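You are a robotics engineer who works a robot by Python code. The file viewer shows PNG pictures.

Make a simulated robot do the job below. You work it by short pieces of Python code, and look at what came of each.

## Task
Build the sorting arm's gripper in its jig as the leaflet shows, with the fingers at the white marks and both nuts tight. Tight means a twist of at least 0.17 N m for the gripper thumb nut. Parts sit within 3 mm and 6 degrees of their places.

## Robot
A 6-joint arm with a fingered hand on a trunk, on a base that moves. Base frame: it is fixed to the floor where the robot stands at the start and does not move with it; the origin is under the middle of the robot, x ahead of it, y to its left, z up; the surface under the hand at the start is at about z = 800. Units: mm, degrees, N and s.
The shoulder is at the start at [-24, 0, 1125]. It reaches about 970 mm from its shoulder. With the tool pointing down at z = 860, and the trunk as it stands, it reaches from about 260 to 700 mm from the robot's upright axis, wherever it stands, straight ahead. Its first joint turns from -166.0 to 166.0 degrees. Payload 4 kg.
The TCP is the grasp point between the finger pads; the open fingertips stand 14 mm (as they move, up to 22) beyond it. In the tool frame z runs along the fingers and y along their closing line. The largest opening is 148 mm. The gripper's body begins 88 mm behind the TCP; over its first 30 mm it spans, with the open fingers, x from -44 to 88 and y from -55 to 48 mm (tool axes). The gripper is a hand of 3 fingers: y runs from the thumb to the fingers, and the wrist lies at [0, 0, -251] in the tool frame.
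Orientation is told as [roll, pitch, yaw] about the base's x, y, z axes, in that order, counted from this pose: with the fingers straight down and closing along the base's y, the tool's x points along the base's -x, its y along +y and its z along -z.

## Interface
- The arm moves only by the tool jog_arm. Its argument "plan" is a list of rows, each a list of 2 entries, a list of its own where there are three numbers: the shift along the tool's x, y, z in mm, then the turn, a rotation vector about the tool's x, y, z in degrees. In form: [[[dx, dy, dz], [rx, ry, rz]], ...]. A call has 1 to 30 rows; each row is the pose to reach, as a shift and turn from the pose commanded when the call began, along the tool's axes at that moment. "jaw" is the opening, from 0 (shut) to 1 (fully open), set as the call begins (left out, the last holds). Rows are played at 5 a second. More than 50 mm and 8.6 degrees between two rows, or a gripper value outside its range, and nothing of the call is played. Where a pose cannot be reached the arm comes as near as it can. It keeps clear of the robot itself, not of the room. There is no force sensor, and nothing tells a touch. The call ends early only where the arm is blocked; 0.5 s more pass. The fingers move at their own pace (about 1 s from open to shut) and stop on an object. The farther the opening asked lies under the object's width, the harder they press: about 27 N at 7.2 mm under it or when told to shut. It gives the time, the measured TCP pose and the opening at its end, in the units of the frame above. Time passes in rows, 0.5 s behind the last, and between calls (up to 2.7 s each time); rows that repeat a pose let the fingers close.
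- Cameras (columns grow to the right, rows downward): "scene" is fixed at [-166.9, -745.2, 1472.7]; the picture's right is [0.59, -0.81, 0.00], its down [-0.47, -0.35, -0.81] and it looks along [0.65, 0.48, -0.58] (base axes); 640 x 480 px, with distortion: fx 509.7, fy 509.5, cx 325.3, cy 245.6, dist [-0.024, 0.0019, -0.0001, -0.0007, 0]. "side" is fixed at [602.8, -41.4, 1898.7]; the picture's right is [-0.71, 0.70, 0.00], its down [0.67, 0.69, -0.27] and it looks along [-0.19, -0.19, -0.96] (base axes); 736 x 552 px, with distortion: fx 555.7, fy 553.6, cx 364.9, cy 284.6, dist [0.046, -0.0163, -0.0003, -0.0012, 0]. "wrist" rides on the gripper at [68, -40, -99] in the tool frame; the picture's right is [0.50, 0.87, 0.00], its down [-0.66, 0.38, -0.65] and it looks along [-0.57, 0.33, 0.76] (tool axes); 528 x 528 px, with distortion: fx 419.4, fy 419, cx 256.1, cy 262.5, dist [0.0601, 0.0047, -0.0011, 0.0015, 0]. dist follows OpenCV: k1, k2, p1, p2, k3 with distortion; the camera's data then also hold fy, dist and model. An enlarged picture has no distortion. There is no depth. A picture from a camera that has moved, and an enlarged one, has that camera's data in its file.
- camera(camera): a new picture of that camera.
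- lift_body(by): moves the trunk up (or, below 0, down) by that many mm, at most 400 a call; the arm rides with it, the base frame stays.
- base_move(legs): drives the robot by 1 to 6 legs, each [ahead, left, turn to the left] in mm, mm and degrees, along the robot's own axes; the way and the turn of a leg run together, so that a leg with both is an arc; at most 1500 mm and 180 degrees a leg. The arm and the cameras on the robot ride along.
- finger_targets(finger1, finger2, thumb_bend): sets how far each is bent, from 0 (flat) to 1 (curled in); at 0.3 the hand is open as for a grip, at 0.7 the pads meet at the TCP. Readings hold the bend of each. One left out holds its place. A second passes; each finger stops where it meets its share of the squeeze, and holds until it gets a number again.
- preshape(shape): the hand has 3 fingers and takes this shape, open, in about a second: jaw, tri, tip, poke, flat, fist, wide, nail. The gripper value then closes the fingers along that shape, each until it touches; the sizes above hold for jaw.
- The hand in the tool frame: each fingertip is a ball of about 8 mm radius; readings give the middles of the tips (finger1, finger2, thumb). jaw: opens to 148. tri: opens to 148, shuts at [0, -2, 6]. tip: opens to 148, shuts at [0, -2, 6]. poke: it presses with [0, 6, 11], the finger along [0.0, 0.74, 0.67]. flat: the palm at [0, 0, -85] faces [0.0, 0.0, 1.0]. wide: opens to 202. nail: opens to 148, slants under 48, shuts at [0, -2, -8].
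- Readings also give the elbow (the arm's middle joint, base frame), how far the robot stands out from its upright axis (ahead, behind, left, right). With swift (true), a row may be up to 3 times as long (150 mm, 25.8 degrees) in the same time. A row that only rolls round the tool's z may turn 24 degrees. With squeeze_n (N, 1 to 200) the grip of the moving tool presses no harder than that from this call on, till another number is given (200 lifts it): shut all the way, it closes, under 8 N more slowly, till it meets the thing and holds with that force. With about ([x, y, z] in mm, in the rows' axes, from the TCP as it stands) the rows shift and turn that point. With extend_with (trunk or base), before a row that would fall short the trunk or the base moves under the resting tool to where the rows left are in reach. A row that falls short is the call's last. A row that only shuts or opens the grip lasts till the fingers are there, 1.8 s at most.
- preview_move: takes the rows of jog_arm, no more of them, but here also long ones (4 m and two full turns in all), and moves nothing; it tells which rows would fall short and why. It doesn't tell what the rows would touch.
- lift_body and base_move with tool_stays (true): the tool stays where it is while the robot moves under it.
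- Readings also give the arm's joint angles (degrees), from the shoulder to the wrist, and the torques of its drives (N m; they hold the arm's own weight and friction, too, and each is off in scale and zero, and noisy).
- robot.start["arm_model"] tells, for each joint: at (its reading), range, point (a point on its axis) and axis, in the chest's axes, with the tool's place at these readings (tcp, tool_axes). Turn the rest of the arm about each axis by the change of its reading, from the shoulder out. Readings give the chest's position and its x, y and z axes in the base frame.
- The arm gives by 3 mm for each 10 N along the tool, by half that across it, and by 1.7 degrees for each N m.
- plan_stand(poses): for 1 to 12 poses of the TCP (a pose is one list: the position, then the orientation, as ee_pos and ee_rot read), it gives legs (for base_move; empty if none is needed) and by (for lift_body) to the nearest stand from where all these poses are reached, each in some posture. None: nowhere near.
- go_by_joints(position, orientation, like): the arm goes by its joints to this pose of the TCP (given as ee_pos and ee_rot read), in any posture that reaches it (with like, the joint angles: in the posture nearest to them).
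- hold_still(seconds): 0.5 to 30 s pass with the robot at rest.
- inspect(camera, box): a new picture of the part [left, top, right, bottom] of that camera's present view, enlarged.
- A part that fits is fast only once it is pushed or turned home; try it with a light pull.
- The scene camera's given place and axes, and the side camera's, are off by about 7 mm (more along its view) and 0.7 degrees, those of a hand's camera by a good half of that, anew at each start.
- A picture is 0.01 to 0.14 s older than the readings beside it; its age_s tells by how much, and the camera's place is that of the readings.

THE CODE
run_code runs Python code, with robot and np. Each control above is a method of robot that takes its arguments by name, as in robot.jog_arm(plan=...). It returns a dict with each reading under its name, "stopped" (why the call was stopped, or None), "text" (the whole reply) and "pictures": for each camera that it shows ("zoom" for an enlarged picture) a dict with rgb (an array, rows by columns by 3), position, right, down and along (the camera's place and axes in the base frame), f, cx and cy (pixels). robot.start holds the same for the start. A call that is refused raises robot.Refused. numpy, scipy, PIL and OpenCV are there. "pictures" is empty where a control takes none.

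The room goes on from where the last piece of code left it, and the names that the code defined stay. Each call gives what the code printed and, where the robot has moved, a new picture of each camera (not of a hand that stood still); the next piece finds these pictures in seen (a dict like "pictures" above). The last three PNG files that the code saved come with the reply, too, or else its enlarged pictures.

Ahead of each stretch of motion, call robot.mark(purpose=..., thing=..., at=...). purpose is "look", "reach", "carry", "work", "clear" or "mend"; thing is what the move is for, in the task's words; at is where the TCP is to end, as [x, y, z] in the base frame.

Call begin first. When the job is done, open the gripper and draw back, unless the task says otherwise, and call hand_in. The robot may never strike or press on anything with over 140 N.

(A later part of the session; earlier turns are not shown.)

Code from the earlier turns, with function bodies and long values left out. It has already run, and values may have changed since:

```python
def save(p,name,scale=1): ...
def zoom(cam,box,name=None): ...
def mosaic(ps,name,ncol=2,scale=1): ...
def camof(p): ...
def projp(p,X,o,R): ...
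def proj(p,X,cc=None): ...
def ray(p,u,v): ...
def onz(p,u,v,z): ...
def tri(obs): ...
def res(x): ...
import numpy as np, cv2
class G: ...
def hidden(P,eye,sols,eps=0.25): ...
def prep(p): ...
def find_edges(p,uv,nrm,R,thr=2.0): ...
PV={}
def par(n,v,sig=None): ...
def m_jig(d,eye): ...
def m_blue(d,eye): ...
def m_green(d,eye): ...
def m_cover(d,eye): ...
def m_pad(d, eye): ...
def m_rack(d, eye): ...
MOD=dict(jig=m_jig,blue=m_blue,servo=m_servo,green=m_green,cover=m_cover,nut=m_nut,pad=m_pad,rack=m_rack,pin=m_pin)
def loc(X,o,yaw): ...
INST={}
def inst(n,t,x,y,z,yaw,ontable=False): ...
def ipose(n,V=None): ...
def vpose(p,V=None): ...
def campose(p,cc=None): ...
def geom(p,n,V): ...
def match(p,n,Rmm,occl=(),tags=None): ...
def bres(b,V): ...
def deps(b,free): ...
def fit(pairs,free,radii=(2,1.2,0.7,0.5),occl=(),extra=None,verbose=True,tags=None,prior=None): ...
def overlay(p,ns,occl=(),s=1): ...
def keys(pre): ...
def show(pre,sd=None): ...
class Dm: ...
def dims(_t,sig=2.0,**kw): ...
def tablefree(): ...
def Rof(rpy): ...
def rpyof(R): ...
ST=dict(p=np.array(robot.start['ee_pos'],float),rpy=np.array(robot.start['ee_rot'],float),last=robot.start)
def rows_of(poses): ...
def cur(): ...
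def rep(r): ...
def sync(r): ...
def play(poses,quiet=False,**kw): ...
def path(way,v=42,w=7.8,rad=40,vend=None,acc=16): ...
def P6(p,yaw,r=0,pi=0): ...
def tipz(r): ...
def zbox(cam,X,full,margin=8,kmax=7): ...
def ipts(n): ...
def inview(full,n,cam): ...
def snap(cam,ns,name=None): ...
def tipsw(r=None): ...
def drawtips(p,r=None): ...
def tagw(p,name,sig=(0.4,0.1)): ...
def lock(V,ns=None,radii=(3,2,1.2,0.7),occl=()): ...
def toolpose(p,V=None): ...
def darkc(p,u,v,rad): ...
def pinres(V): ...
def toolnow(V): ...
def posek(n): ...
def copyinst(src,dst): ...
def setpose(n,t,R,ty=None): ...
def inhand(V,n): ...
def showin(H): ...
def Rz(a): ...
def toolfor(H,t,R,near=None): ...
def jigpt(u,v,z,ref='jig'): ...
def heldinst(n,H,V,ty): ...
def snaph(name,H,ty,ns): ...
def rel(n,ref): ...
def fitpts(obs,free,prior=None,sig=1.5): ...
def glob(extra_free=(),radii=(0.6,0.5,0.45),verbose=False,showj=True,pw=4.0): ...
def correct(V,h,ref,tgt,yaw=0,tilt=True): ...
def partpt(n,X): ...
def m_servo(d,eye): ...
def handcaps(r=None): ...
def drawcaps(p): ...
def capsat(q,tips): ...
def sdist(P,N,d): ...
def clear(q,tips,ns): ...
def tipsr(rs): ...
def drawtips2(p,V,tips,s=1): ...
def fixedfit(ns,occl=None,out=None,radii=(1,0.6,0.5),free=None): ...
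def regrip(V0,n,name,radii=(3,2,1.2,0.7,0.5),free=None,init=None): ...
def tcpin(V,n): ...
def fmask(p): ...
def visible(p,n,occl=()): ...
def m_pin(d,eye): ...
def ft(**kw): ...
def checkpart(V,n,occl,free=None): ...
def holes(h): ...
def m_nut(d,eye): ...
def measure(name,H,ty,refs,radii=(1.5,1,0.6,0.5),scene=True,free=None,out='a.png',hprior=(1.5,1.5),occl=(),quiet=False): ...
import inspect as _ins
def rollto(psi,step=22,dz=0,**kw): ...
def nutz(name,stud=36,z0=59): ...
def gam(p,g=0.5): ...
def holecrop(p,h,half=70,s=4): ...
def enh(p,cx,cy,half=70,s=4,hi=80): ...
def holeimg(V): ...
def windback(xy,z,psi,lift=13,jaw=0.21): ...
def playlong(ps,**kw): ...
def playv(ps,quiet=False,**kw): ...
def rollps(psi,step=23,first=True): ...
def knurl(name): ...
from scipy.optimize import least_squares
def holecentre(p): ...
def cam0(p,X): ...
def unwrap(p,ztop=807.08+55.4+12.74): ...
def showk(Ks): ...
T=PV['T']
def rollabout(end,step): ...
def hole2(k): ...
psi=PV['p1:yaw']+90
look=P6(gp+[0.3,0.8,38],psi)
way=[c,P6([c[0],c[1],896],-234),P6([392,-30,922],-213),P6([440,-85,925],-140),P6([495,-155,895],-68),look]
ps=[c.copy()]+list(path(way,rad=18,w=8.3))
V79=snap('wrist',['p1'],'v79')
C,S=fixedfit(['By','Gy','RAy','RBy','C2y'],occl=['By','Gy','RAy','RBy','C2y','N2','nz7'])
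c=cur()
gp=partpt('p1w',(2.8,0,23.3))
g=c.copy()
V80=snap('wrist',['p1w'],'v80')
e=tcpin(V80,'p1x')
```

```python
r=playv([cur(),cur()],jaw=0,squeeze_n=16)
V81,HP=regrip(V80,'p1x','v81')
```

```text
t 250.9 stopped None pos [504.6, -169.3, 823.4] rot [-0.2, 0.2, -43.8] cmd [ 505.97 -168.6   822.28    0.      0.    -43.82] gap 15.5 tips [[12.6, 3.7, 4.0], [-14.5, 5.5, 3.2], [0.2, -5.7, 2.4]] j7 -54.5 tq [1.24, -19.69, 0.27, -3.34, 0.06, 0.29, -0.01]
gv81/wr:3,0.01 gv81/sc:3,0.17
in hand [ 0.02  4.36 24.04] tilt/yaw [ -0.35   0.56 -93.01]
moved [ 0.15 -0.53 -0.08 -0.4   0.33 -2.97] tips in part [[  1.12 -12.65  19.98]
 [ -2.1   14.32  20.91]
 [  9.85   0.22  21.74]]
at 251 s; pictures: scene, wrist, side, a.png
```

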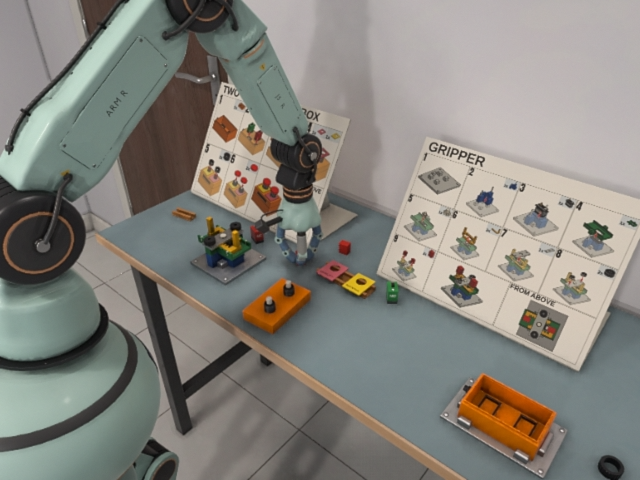

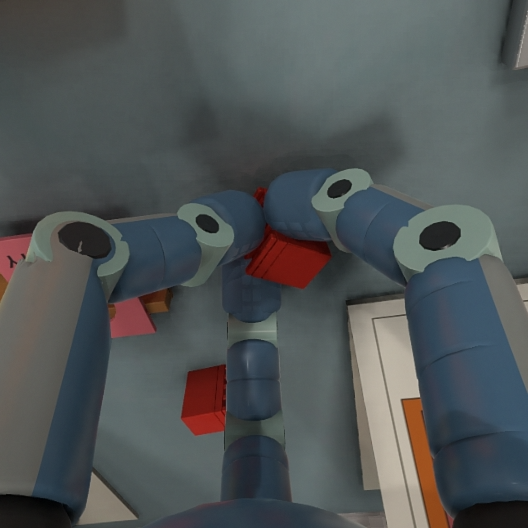

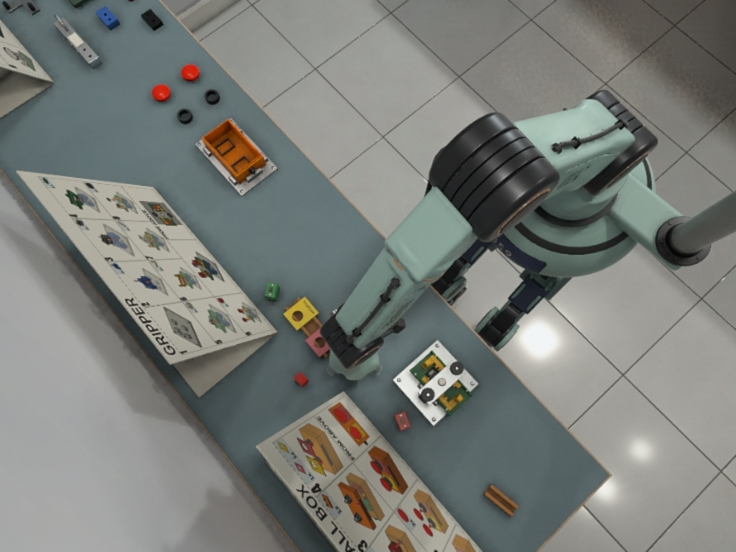

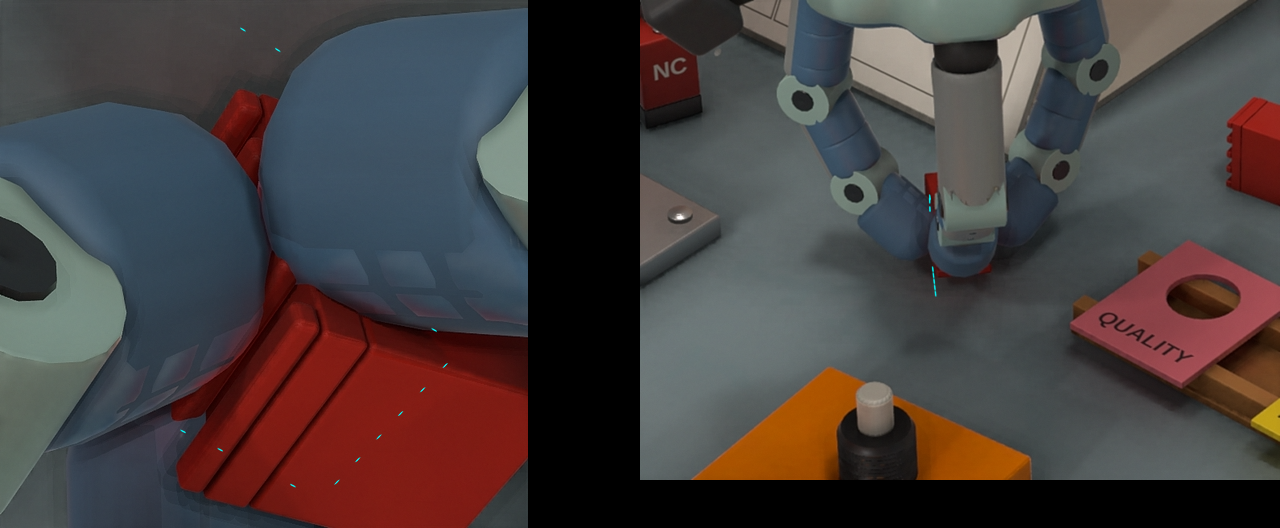

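```python
full=V81['full']
pw=tagw(zoom('wrist',[228,170,348,290]),'v81'); pw['caps']=full['caps'] if 'caps' in full else None
copyinst('p1x','p1z'); t=partpt('p1x',(-11,0.5,0)); PV['p1z:x'],PV['p1z:y']=t[0],t[1]
S=snap('side',['p1z']); C=snap('scene',['p1z'])
mosaic([overlay(pw,'p1z'),gam(pw,0.7),overlay(C['p1z'],'p1z'),overlay(S['p1z'],'p1z')],'a.png')
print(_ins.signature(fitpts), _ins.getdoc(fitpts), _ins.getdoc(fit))
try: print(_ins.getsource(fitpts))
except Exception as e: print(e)
```

```text
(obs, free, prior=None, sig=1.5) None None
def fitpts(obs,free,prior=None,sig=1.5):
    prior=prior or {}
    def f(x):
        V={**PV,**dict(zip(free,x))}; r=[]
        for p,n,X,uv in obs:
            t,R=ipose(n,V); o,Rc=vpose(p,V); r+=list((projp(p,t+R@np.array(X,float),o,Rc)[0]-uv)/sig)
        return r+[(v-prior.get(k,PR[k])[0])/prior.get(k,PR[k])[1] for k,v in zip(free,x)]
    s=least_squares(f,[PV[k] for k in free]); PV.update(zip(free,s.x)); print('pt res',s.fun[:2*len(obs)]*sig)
at 251 s; pictures: a.png
```

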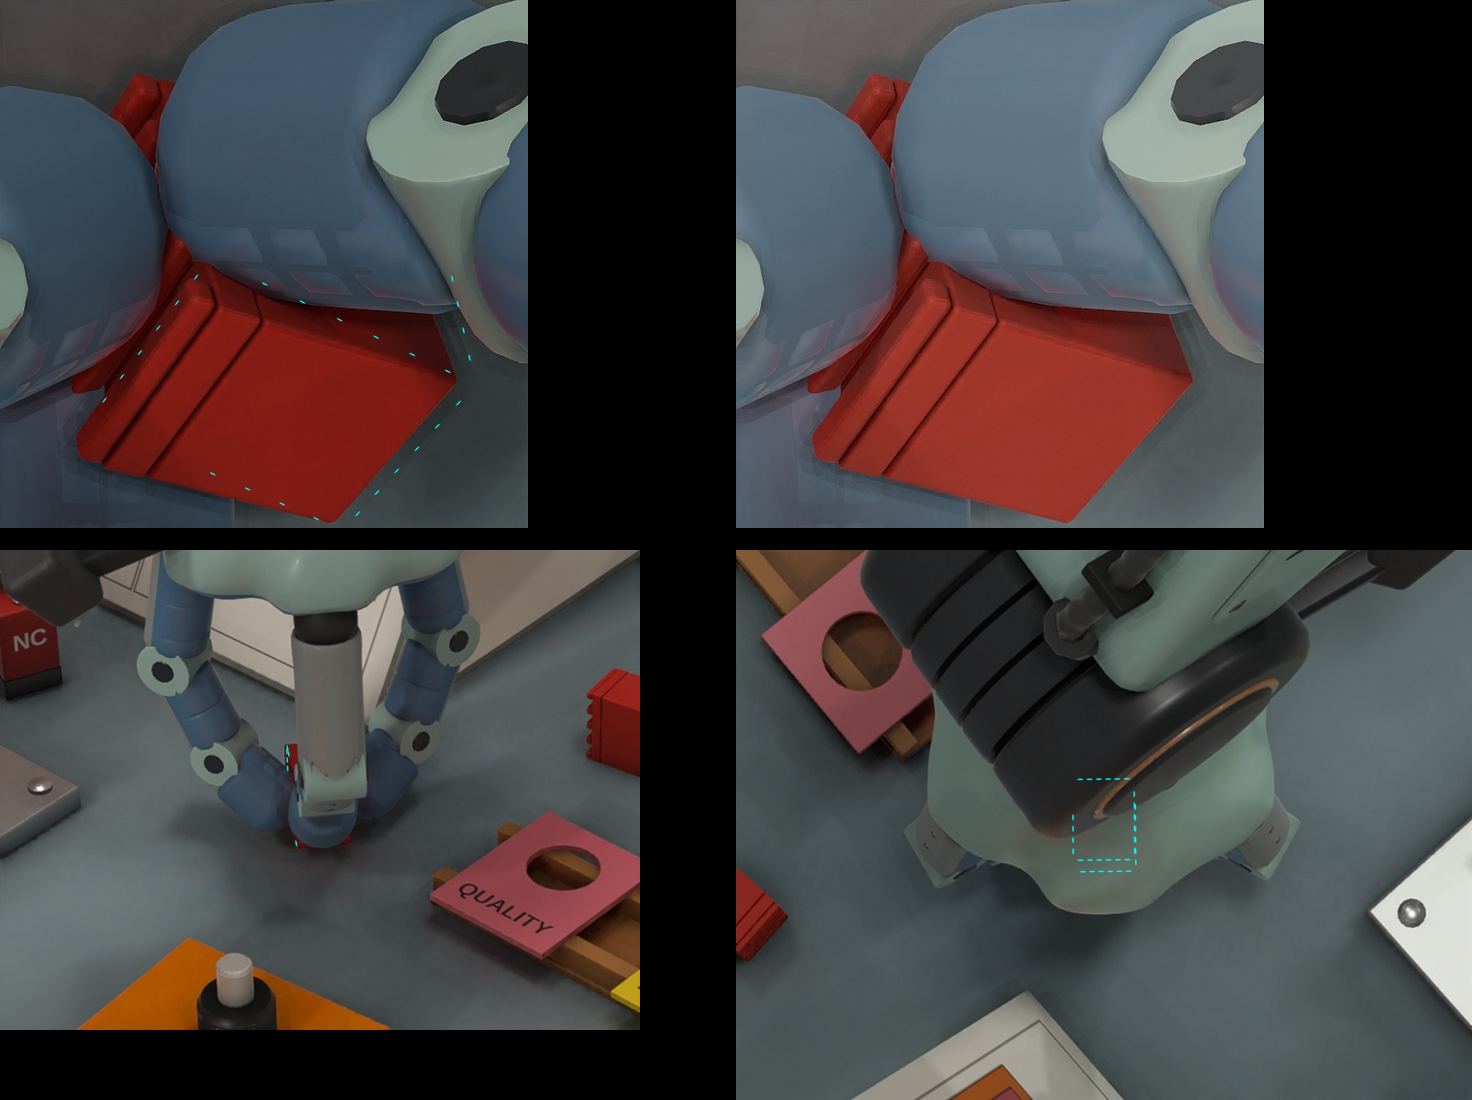

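```python
def m_pad2(d,eye):
    g=G(); w=d.w
    g.loop([(d.a,-w),(-w,-w),(-w,w),(d.a,w)],d.h,6,False); g.loop([(d.a,-w),(-w,-w),(-w,w),(d.a,w)],0,6,False)
    g.verts([(-w,-w),(-w,w)],0,d.h,7); g.solid(-w,d.a,-w,w,0,d.h); g.solid(d.a-1,d.b,-w,w,0.3,d.h-.3)
    g.seg([d.g,-w+1,d.h],[d.g,w-1,d.h],6); g.seg([d.g2,-w+1,d.h],[d.g2,w-1,d.h],6)
    for s in (-1,1): g.seg([d.g,s*w,1],[d.g,s*w,d.h-1],7)
    return g
print(type(G))
w_=PV['pad.w']; h_=PV['pad.h']
setpose('p1z',partpt('p1x',(-11,0.5,0)),ipose('p1x')[1],'pad')
obs=[(pw,'p1z',(-w_,-w_,h_),(457,381)),(pw,'p1z',(-w_,w_,h_),(335,524)),(pw,'p1z',(8.5,-w_,h_),(263,322)),(pw,'p1z',(8.5,w_,h_),(147,479)),(pw,'p1z',(12,-w_,h_),(220,308)),(pw,'p1z',(12,w_,h_),(103,463)),(pw,'p1z',(12,-w_,0),(160,80))]
pri={k:(PV[k],6) for k in posek('p1z')}
fitpts(obs,posek('p1z'),prior=pri,sig=2); print(rel('p1z','p1x'))
fit([(pw,'p1z'),(C['p1z'],'p1z')],posek('p1z'),radii=(0.7,0.5,0.4),prior={k:(PV[k],1) for k in posek('p1z')}); print(rel('p1z','p1x'))
HP=inhand(V81,'p1z'); showin(HP); print('tips in pad',(np.array(ST['last']['fingertips'])-HP[0])@HP[1])
mosaic([overlay(pw,'p1z'),overlay(C['p1z'],'p1z')],'a.png')
```

```text
<class 'type'>
pt res [ 1.99 -0.59 -1.32 -0.55 -0.19 -0.64 -1.73 -2.6  -0.51  0.31  0.86  3.06  0.91  1.04]
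[ -6.15   1.08   0.83  -1.64 -10.4    2.13]
p1z/wr:23,0.02
[ -6.17   1.43   0.72  -0.77 -10.25   1.92]
in hand [-1.94 10.67 23.22] tilt/yaw [ -0.7  -10.03 -88.13]
tips in pad [[  9.74 -14.98  17.61]
 [  8.98  12.15  18.89]
 [ 19.67  -2.89  17.63]]
at 251 s; pictures: a.png
```

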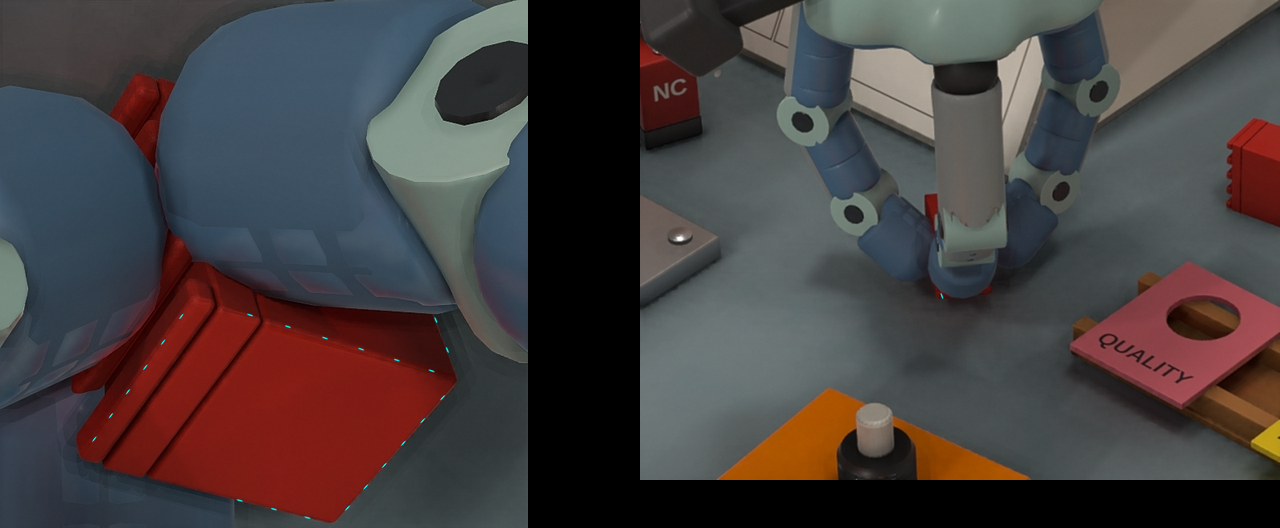

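```python
S1=robot.camera(camera='scene')['pictures']['scene']; S2=robot.camera(camera='side')['pictures']['side']
Ca=snap('scene',['p1z'])['p1z']; Sa=snap('side',['p1z'])['p1z']
print({k:(v if k not in('rgb',) else None) for k,v in Ca.items()})
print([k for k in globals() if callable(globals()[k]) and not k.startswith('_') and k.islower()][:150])
z1=zoom('scene',[290,100,410,280]); z2=zoom('side',[245,320,365,460])
mosaic([z1,z2],'a.png')
```

```text
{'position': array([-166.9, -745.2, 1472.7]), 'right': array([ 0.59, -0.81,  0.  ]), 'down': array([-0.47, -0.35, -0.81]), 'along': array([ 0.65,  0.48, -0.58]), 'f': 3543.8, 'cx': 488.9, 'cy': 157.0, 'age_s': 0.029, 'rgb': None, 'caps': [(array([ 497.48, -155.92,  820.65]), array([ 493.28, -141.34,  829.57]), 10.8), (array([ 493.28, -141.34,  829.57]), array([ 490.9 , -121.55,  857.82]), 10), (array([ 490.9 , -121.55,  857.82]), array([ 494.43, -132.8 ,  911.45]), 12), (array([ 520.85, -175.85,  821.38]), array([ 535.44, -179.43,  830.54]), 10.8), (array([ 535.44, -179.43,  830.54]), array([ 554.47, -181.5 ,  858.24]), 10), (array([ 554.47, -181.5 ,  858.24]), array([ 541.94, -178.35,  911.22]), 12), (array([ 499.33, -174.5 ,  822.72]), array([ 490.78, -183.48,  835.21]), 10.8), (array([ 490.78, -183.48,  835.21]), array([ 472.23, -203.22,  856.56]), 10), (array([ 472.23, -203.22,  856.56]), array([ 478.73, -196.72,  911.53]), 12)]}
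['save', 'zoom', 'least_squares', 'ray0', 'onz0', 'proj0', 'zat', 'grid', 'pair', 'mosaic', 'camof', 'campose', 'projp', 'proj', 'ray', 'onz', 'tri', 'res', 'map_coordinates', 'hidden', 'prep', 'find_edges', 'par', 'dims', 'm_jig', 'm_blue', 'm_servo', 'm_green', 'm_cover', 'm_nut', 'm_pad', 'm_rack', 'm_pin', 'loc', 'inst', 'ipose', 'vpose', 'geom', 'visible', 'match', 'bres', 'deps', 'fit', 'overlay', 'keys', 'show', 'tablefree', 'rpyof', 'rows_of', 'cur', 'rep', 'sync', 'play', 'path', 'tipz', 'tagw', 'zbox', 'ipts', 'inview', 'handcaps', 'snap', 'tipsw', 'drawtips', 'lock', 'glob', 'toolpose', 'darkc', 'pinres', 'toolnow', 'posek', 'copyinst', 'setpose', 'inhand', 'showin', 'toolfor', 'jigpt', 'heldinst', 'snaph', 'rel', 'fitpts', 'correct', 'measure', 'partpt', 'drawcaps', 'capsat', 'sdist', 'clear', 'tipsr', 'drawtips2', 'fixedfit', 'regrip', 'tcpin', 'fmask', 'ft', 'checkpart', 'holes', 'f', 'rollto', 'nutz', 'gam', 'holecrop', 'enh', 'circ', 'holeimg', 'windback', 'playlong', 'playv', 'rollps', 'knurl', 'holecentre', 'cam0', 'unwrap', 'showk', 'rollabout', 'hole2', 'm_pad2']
at 251 s; pictures: a.png
```

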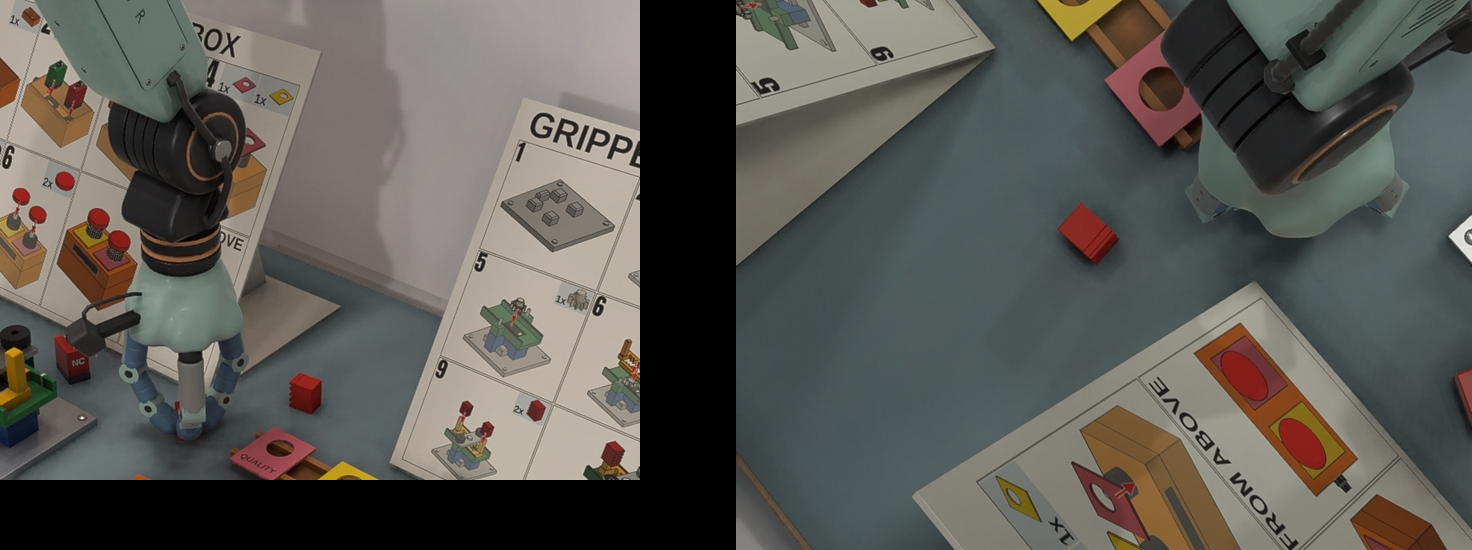

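```python
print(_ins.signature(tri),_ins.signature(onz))
def tri2(obs):
    s=least_squares(lambda X: np.concatenate([proj(p,X[None])[0]-np.array(uv) for p,uv in obs]),[600,-150,900]); return s.x,s.fun
top,e=tri2([(z1,(321,51)),(z2,(913-736,496))]); print('top',top,e)
s=least_squares(lambda X: proj(z2,np.array([[X[0],X[1],T+3]]))[0]-np.array([1255-736,282]),[560,-150]); bot=np.r_[s.x,T+3]; print('bot',bot)
s=least_squares(lambda X: proj(z2,np.array([[X[0],X[1],T+3]]))[0]-np.array([1470-736,528]),[560,-50]); bot2=np.r_[s.x,T+3]; print('bot2',bot2)
s=least_squares(lambda X: proj(z2,np.array([[X[0],X[1],T+3]]))[0]-np.array([995-736,48]),[560,-320]); gb=np.r_[s.x,T+3]; print('gripper leaflet corner',gb)
e1=(bot2-bot)/np.linalg.norm(bot2-bot); e2=top-bot; L2=np.linalg.norm(e2); e2/=L2
def dleaf(P):
    d=P-bot; a=np.clip(d@e1,0,400); b=np.clip(d@e2,0,L2); return np.linalg.norm(d-a[:,None]*e1-b[:,None]*e2,axis=1)
def leafclear(q,r):
    out=[]
    for a,b,rad in capsat(q,tipsr(r)):
        out.append(dleaf(a+np.linspace(0,1,12)[:,None]*(b-a)).min()-rad)
    cam=q[:3]+Rof(q[3:])@np.array([68,-40,-99.]); return np.round(min(out),1),np.round(dleaf(cam[None])[0]-25,1)
setpose('p1s',partpt('p1x',(-6.3,1.4,0)),Rz(PV['p1x:yaw']+1.9),'pad'); print(ipose('p1s')[0],PV['p1s:yaw'])
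for rr in (26.1,24.5):
  for z in (21.5,50):
    print(rr,z,'p1 thumb -y',leafclear(P6(partpt('p1s',(2.65,3.5,z)),PV['p1s:yaw']),rr),'p1 f1 back',leafclear(P6(partpt('p1s',(2.5,0,z)),PV['p1s:yaw']+30),rr),
      'p2 thumb +y',leafclear(P6(partpt('p2',(2.65,-3.5,z)),PV['p2:yaw']-180),rr),'p2 f1 back',leafclear(P6(partpt('p2',(2.5,0,z)),PV['p2:yaw']-330),rr))
save(np.zeros((8,8,3),np.uint8),'a.png')
```

```text
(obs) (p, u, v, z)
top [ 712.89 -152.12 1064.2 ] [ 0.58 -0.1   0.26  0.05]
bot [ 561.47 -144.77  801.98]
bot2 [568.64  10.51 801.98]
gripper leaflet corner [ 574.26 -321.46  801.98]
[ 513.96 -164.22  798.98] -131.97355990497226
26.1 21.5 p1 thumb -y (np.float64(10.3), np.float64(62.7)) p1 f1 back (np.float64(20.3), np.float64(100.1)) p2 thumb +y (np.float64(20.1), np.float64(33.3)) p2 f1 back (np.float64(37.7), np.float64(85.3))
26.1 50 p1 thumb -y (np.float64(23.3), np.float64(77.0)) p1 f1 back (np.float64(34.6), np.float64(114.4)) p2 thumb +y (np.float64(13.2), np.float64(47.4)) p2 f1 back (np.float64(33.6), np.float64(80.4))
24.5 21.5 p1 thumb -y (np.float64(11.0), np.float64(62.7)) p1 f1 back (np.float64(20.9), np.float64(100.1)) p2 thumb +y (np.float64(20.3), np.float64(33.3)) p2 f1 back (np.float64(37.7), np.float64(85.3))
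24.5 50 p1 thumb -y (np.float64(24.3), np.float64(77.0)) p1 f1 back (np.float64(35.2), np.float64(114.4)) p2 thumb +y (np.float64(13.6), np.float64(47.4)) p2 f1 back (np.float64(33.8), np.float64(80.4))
at 251 s; pictures: a.png
```

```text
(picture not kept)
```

```python
c=cur(); gp=partpt('p1s',(2.65,3.9,21.5)); psi=PV['p1s:yaw']
robot.mark(purpose='mend',thing='first red pad',at=[float(x) for x in gp])
up=P6([gp[0]+0.6,gp[1]+1.0,T+47],psi)
way=[c,P6([c[0],c[1],T+44],c[5]-2),P6([c[0]+1,c[1]+1,T+52],c[5]-22),P6([up[0],up[1],T+52],psi+10),up]
ps=[c.copy(),c.copy()]+list(path(way,rad=10,w=8.3,v=14)); print(len(ps),[leafclear(q,26)[0] for q in ps])
r=playv(ps,jaw=0.245)
V82=snap('wrist',['p1s'],'v82'); copyinst('p1s','p1t'); PV['p1t:z']=PV['p1s:z']
fit([(V82['p1s'],'p1t')],['p1t:x','p1t:y','p1t:yaw'],radii=(4,3,2,1.2,0.7,0.5)); print(rel('p1t','p1s')); e=tcpin(V82,'p1t')
C=snap('scene',['p1t'])
mosaic([overlay(V82['p1s'],'p1t'),overlay(C['p1t'],'p1t')],'a.png')
```

```text
14 [np.float64(31.7), np.float64(31.7), np.float64(37.0), np.float64(44.5), np.float64(49.5), np.float64(52.9), np.float64(49.7), np.float64(45.6), np.float64(40.7), np.float64(35.4), np.float64(30.5), np.float64(26.1), np.float64(22.7), np.float64(20.9)]
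t 254.7 stopped None pos [514.2, -166.8, 845.9] rot [-0.1, -0.2, -132.0] cmd [ 515.68 -167.8   845.98    0.      0.   -131.97] gap 37.1 tips [[23.0, 12.9, 5.3], [-22.2, 13.1, 5.6], [0.2, -26.9, 6.3]] j7 33.9 tq [1.58, -19.24, 0.11, -3.76, 0.1, 0.15, -0.08]
p1t/wr:50,0.03
[ 0.48 -1.81  0.    0.    0.   -0.43]
tcp in p1t [ 1.83  5.18 47.27] world offset [ 2.59 -4.84 47.27] tool-cmd [-0.8  -0.41  0.27 -0.14 -0.21  0.03]
at 255 s; pictures: scene, wrist, side, a.png
```

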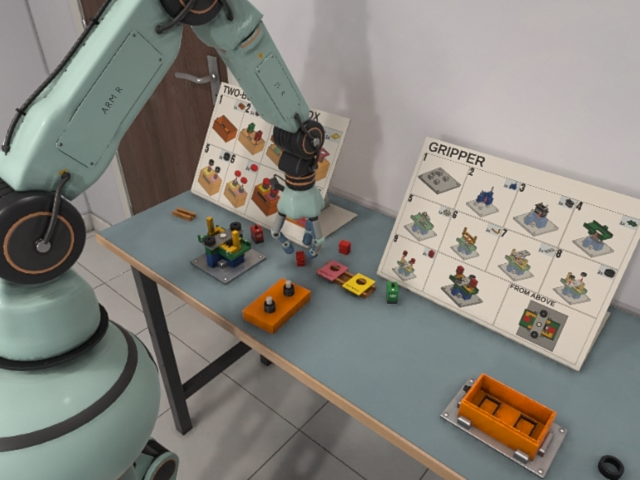

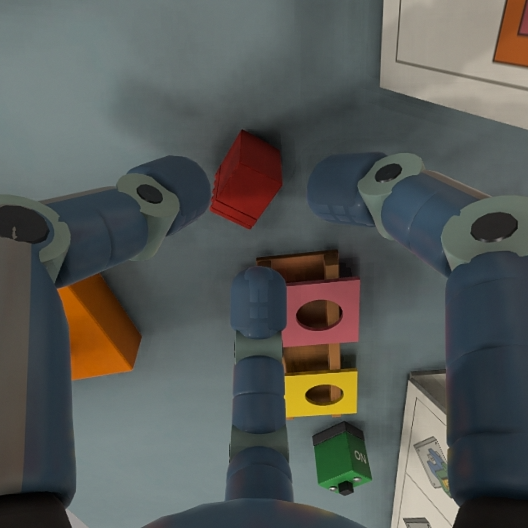

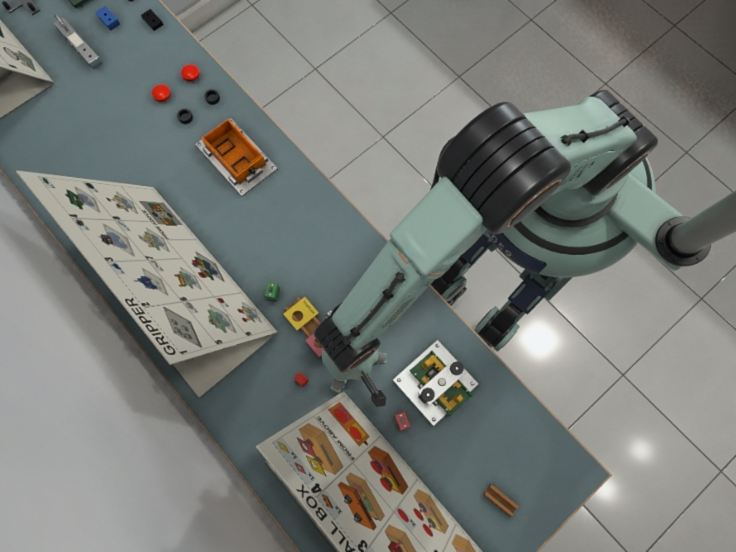

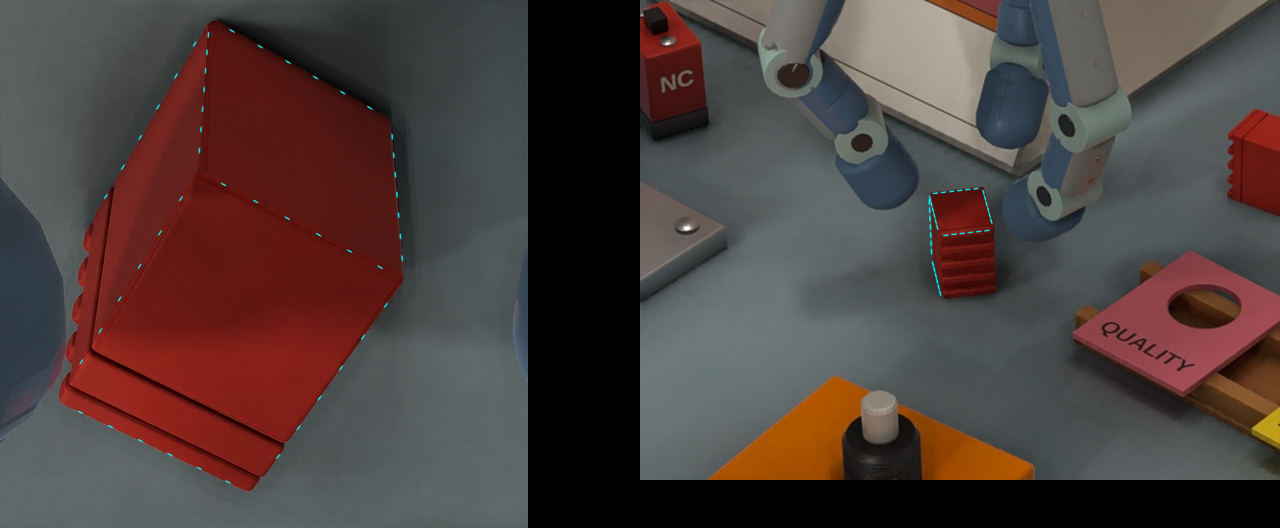

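```python
c=cur(); gp=partpt('p1t',(2.3,3.7,21.0)); g=c.copy(); g[:2]+=gp[:2]-toolnow(V82)[:2]; g[2]=gp[2]; g[5]=PV['p1t:yaw']
r=playv(list(path([c,g],v=12,acc=6)))
V83=snap('wrist',['p1t'],'v83'); copyinst('p1t','p1u'); fit([(V83['p1t'],'p1u')],['p1u:x','p1u:y','p1u:yaw'],radii=(3,2,1.2,0.7,0.5)); e=tcpin(V83,'p1u')
if abs(e[0]-2.3)<1.3 and abs(e[1]-3.7)<1.5:
    r=playv([cur(),cur()],jaw=0,squeeze_n=8)
    V84,HP=regrip(V83,'p1u','v84')
else: save(overlay(V83['p1t'],'p1u'),'a.png')
```

```text
t 255.8 stopped None pos [514.0, -167.5, 820.9] rot [-0.3, -0.2, -132.3] cmd [ 514.28 -167.15  819.98    0.      0.   -132.41] gap 37.1 tips [[23.0, 12.9, 5.3], [-22.2, 13.1, 5.6], [0.2, -26.9, 6.3]] j7 34.3 tq [1.08, -20.26, 0.22, -3.31, 0.01, 0.13, -0.03]
p1u/wr:49,0.05
tcp in p1u [ 1.57  3.66 21.32] world offset [ 1.64 -3.63 21.32] tool-cmd [-0.2  -0.35  0.32 -0.09 -0.22  0.13]
at 256 s; pictures: scene, wrist, side, a.png
```

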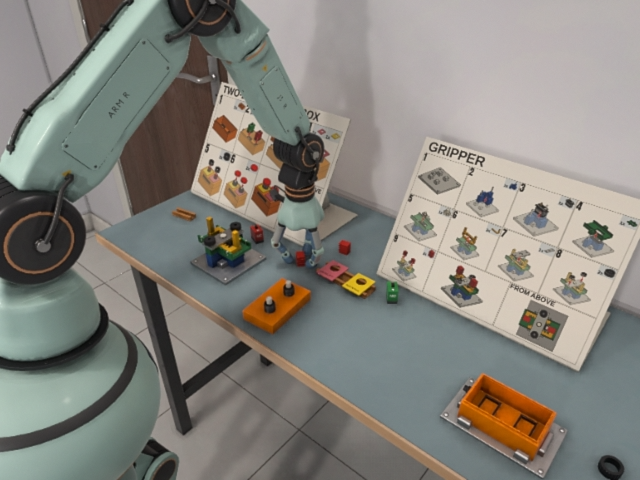

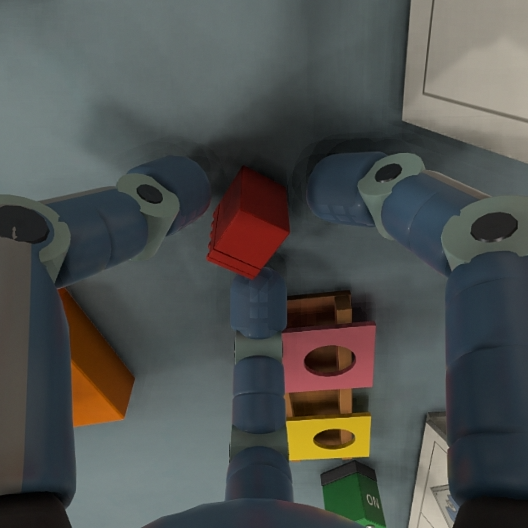

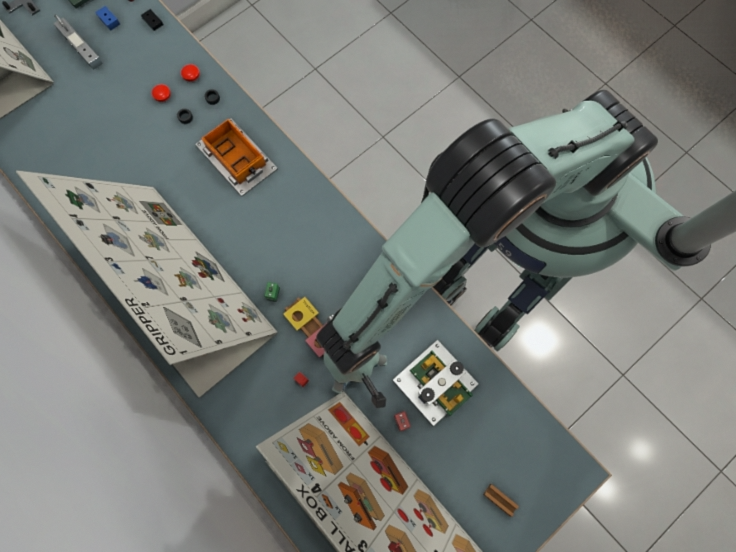

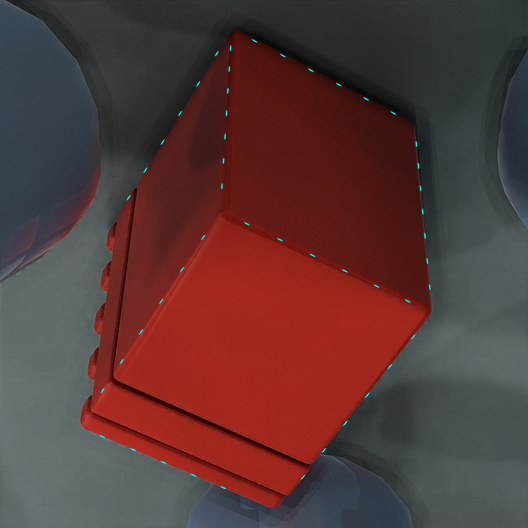

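```python
r=playv([cur(),cur()],jaw=0,squeeze_n=8)
V84,HP=regrip(V83,'p1u','v84')
```

```text
t 257.5 stopped None pos [513.9, -167.5, 821.2] rot [-0.2, -0.2, -132.3] cmd [ 514.28 -167.15  819.98    0.      0.   -132.41] gap 21.0 tips [[11.2, 6.3, 2.9], [-14.0, 9.3, 3.5], [0.6, -13.7, 5.2]] j7 34.3 tq [1.18, -19.91, 0.2, -3.65, -0.01, 0.24, 0.0]
gv84/wr:15,0.14 gv84/sc:17,0.23
in hand [ 0.9  -3.13 20.9 ] tilt/yaw [-0.12 -0.05  2.51]
moved [ 0.76  0.5   0.43 -0.22 -0.27  2.66] tips in part [[ -9.86   9.83  18.03]
 [ 15.44  11.73  17.41]
 [ -0.15 -10.61  15.68]]
at 258 s; pictures: scene, wrist, side, a.png
```

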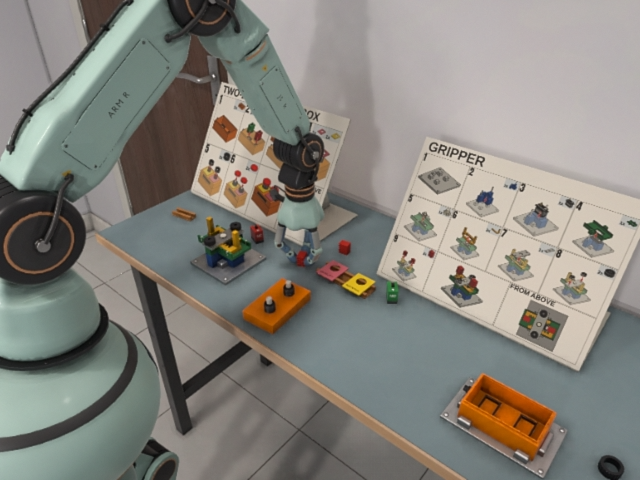

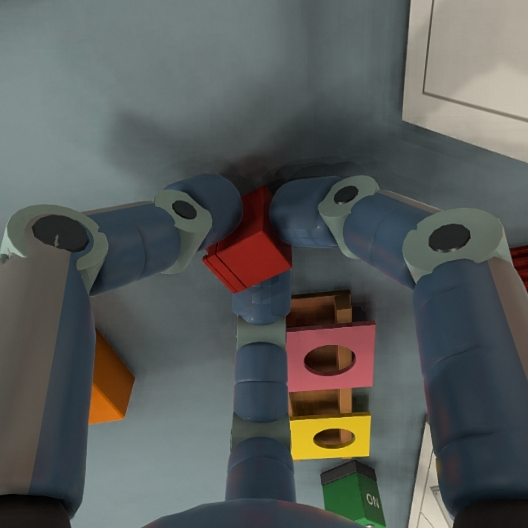

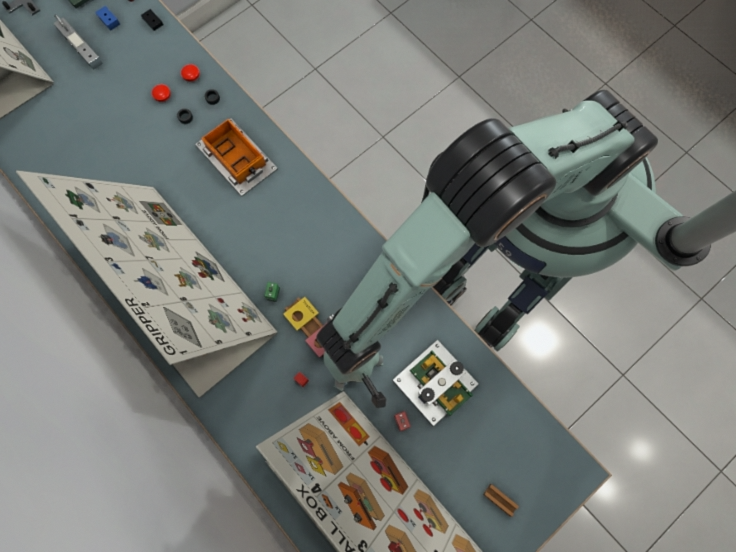

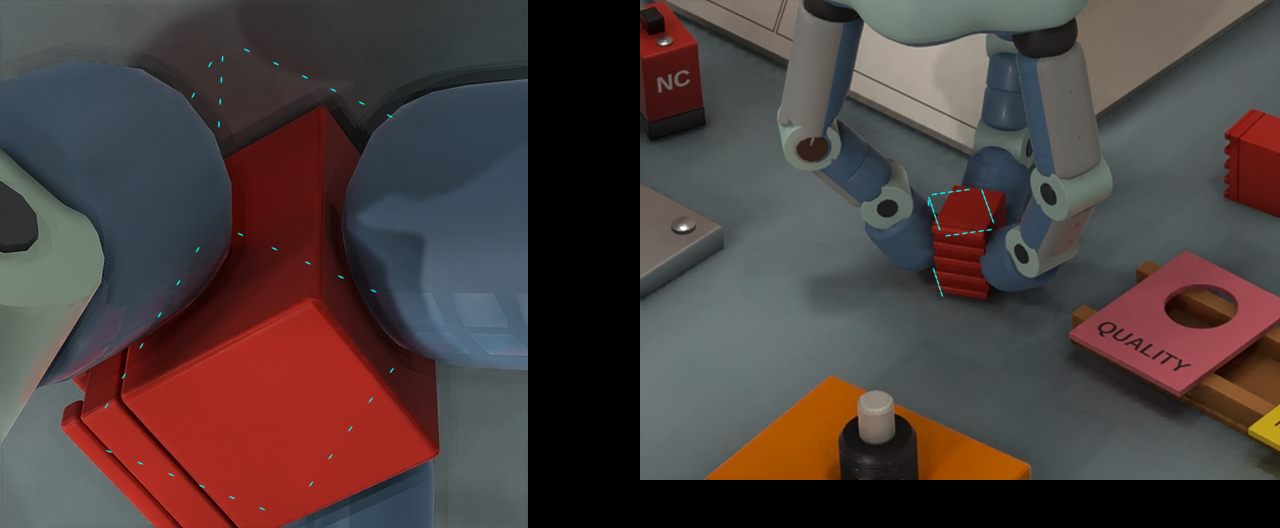

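```python
pw=tagw(zoom('wrist',[190,178,310,298]),'v84'); pw['caps']=V84['full']['caps']
pw0=V84['p1u']
setpose('p1v',partpt('p1u',(-1,3,0)),Rz(PV['p1u:yaw']-28),'pad')
obs=[(pw0,'p1v',(-w_,-w_,h_),(314,297)),(pw0,'p1v',(-w_,w_,h_),(439,453)),(pw0,'p1v',(8.5,-w_,h_),(122,398)),(pw0,'p1v',(12,-w_,h_),(82,417)),(pw0,'p1v',(-w_,-w_,0),(322,105))]
fitpts(obs,posek('p1v'),prior={k:(PV[k],6) for k in posek('p1v')},sig=2); print(rel('p1v','p1u'))
C=snap('scene',['p1v'])
fit([(pw,'p1v'),(C['p1v'],'p1v')],posek('p1v'),radii=(1,0.7,0.5,0.4),prior={k:(PV[k],2) for k in posek('p1v')}); print(rel('p1v','p1u'))
HP=inhand(V84,'p1v'); showin(HP); print('tips in pad',(np.array(ST['last']['fingertips'])-HP[0])@HP[1])
mosaic([overlay(pw,'p1v'),overlay(C['p1v'],'p1v')],'a.png')
```

```text
pt res [ 0.52  0.87  0.65 -0.97 -1.83 -0.36  0.55 -0.05  0.12  0.45]
[  4.93   5.06   0.84   0.54   1.75 -26.13]
p1v/wr:33,0.04 p1v/sc:9,0.09
[  4.27   4.62   2.08   0.99   2.16 -25.56]
in hand [-2.62  0.98 19.25] tilt/yaw [  0.98   2.4  -25.71]
tips in pad [[-15.43  -0.94  15.74]
 [  5.98  12.7   15.8 ]
 [  2.88 -14.38  14.43]]
at 258 s; pictures: a.png
```

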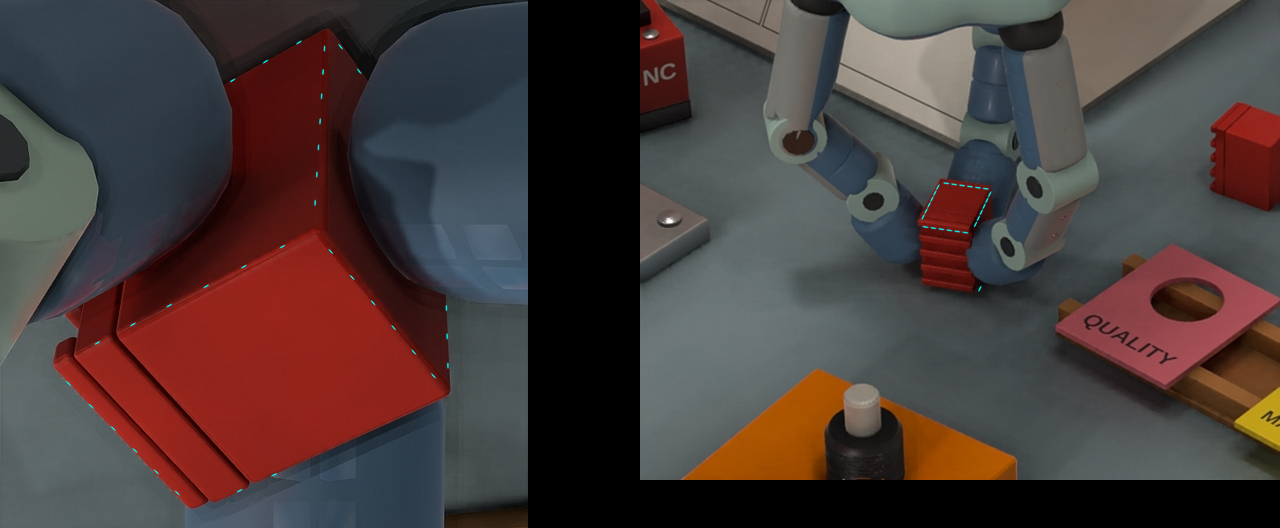

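```python
HR=PV['rack.H']
q=toolfor(HP,partpt('RAy',(0,0,HR+5)),Rz(PV['RAy:yaw']),near=-70); q[:2]+=[0.3,1.2]; print(q)
robot.mark(purpose='carry',thing='first red pad',at=[float(x) for x in q[:3]])
c=cur(); mid=c.copy(); mid[:3]=[500,-140,905]; mid[3:]=c[3:]+0.35*(q[3:]-c[3:]); m2=q.copy(); m2[:3]=[q[0]+8,q[1]-18,932]; m2[5]-=5
m1=mid.copy(); m1[:3]=[478,-90,932]; m1[3:]=c[3:]+0.55*(q[3:]-c[3:])
ps=[c+[0,0,7,0,0,0],c+[0,0,16,0,0,0]]+list(path([c+[0,0,16,0,0,0],mid,m1,m2,q],rad=18,v=36)); print(len(ps)); print(np.array(ps)[-6:])
print([leafclear(x,16)[0] for x in ps[:6]],[round(clear(x,tipsr(16),['RAy','RBy']).min(),1) for x in ps[-8:]])
r=play(ps)
OC=['By','Gy','RAy','RBy','C2y','N2','nz7']
V85,HP2=measure('v85',HP,'pad',['RAy','Gy','C2y'],occl=OC,radii=(2,1.2,0.7,0.5))
```

```text
[424.93  19.64 916.66  -1.92  -1.74 -67.78]
13
[[477.03 -88.36 930.32  -1.08  -0.97 -96.42]
 [463.59 -60.69 932.    -1.33  -1.2  -89.16]
 [450.   -33.07 932.    -1.59  -1.44 -81.91]
 [436.48  -5.5  931.3   -1.84  -1.67 -74.65]
 [427.79  13.2  922.15  -1.92  -1.74 -69.57]
 [424.93  19.64 916.66  -1.92  -1.74 -67.78]]
[np.float64(17.0), np.float64(21.4), np.float64(21.1), np.float64(37.6), np.float64(55.1), np.float64(73.1)] [np.float64(59.4), np.float64(52.3), np.float64(40.0), np.float64(30.8), np.float64(35.4), np.float64(24.3), np.float64(15.9), np.float64(11.1)]
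t=260.5 stopped: None pos [424.9, 19.7, 917.7] rot [-2.1, -2.1, -67.6] cmd [424.93  19.64 916.66  -1.92  -1.74 -67.78] gap 19.1 bend [0.69, 0.66, 0.66]
   tips [[9.5, 5.8, 2.9], [-14.7, 8.5, 3.5], [0.1, -14.0, 4.9]] q [-20.0, 20.2, 0.0, 120.4, -8.3, 34.5, 4.5] tq [1.08, -15.85, -0.03, -3.72, 0.0, 0.2, -0.05]
RAy/wr:42,0.01 Gy/wr:52,0.09 C2y/wr:17,0.07 hv85/wr:33,0.06 hv85/sc:20,0.15
jv85. x=0.66 y=-0.26 z=-0.00 a=0.04 b=-0.09 c=-0.07
in hand [-3.35  1.29 19.66] tilt/yaw [ -0.89   3.47 -32.69]
tool-cmd [-1.12 -0.26  0.44 -0.17 -0.33  0.08] rel to RAy [-0.23 -0.29 50.59 -1.63  0.61 -6.91]
at 261 s; pictures: scene, wrist, side, a.png
```

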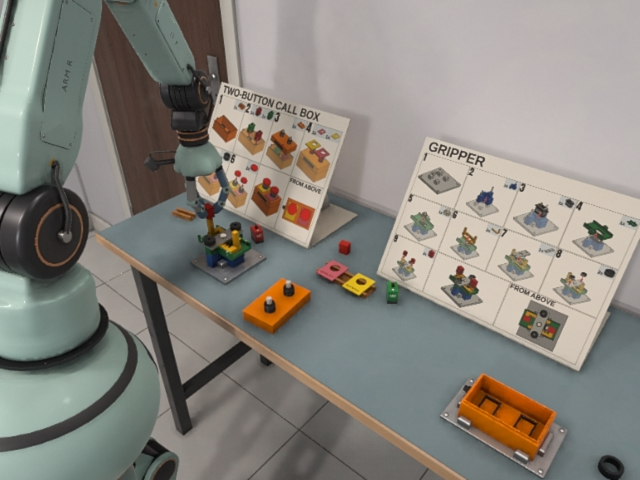

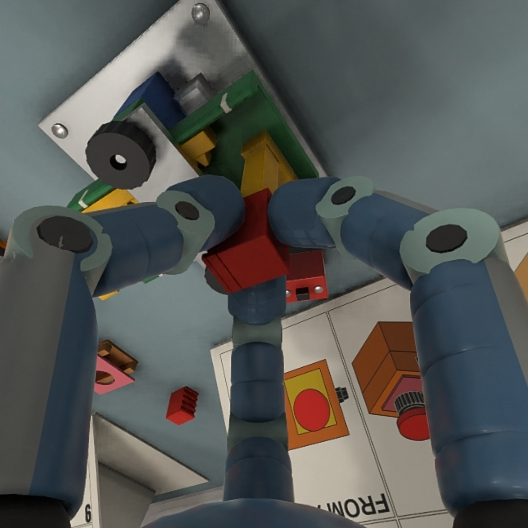

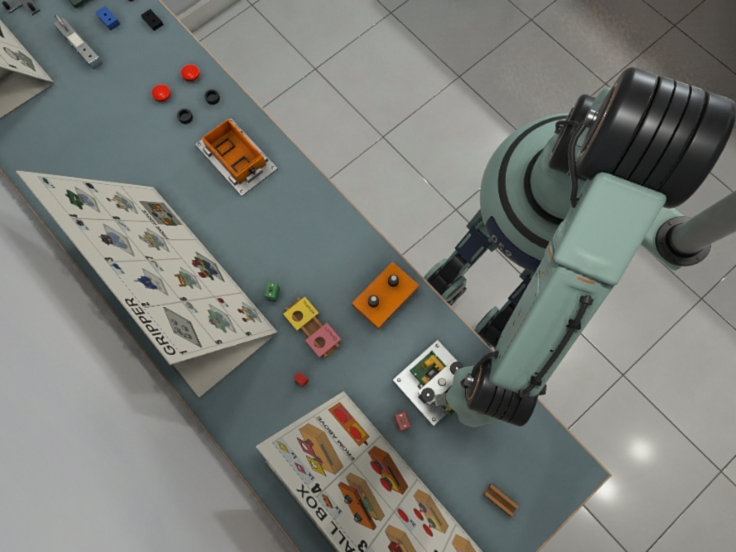

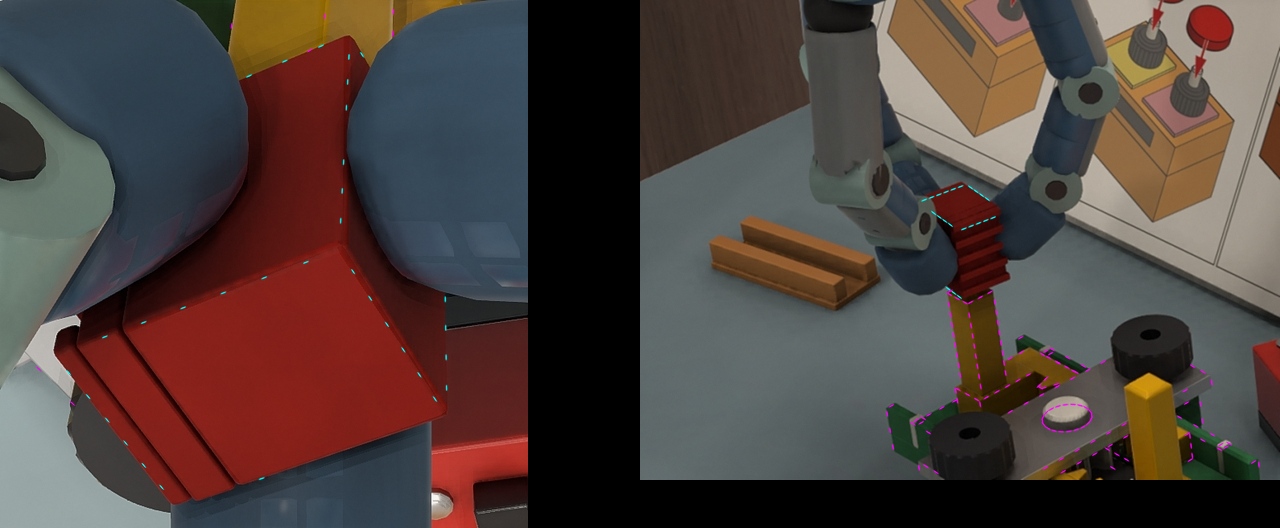

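```python
V86,HP3=measure('v86',HP2,'pad',['RAy','Gy','C2y'],occl=OC,radii=(1.2,0.7,0.5,0.4),hprior=(2,4))
print('tips in pad',(np.array(ST['last']['fingertips'])-HP3[0])@HP3[1])
q=correct(V86,'hv86','RAy',(0,0,HR+1.2)); print(q,q-cur())
```

```text
RAy/wr:42,0.02 Gy/wr:52,0.08 C2y/wr:17,0.04 hv86/wr:33,0.06 hv86/sc:16,0.09
jv86. x=0.64 y=-0.23 z=0.04 a=0.02 b=-0.10 c=-0.07
in hand [-3.42  1.32 19.76] tilt/yaw [ -0.92   3.43 -32.55]
tool-cmd [-1.14 -0.23  0.48 -0.17 -0.35  0.08] rel to RAy [-0.19 -0.25 50.54 -1.66  0.55 -6.76]
tips in pad [[-14.29  -3.43  15.98]
 [  4.66  11.86  16.76]
 [  4.38 -15.05  14.91]]
[424.25  19.38 912.74  -0.9   -3.04 -61.08] [-0.68 -0.26 -3.92  1.01 -1.3   6.71]
at 261 s; pictures: a.png
```

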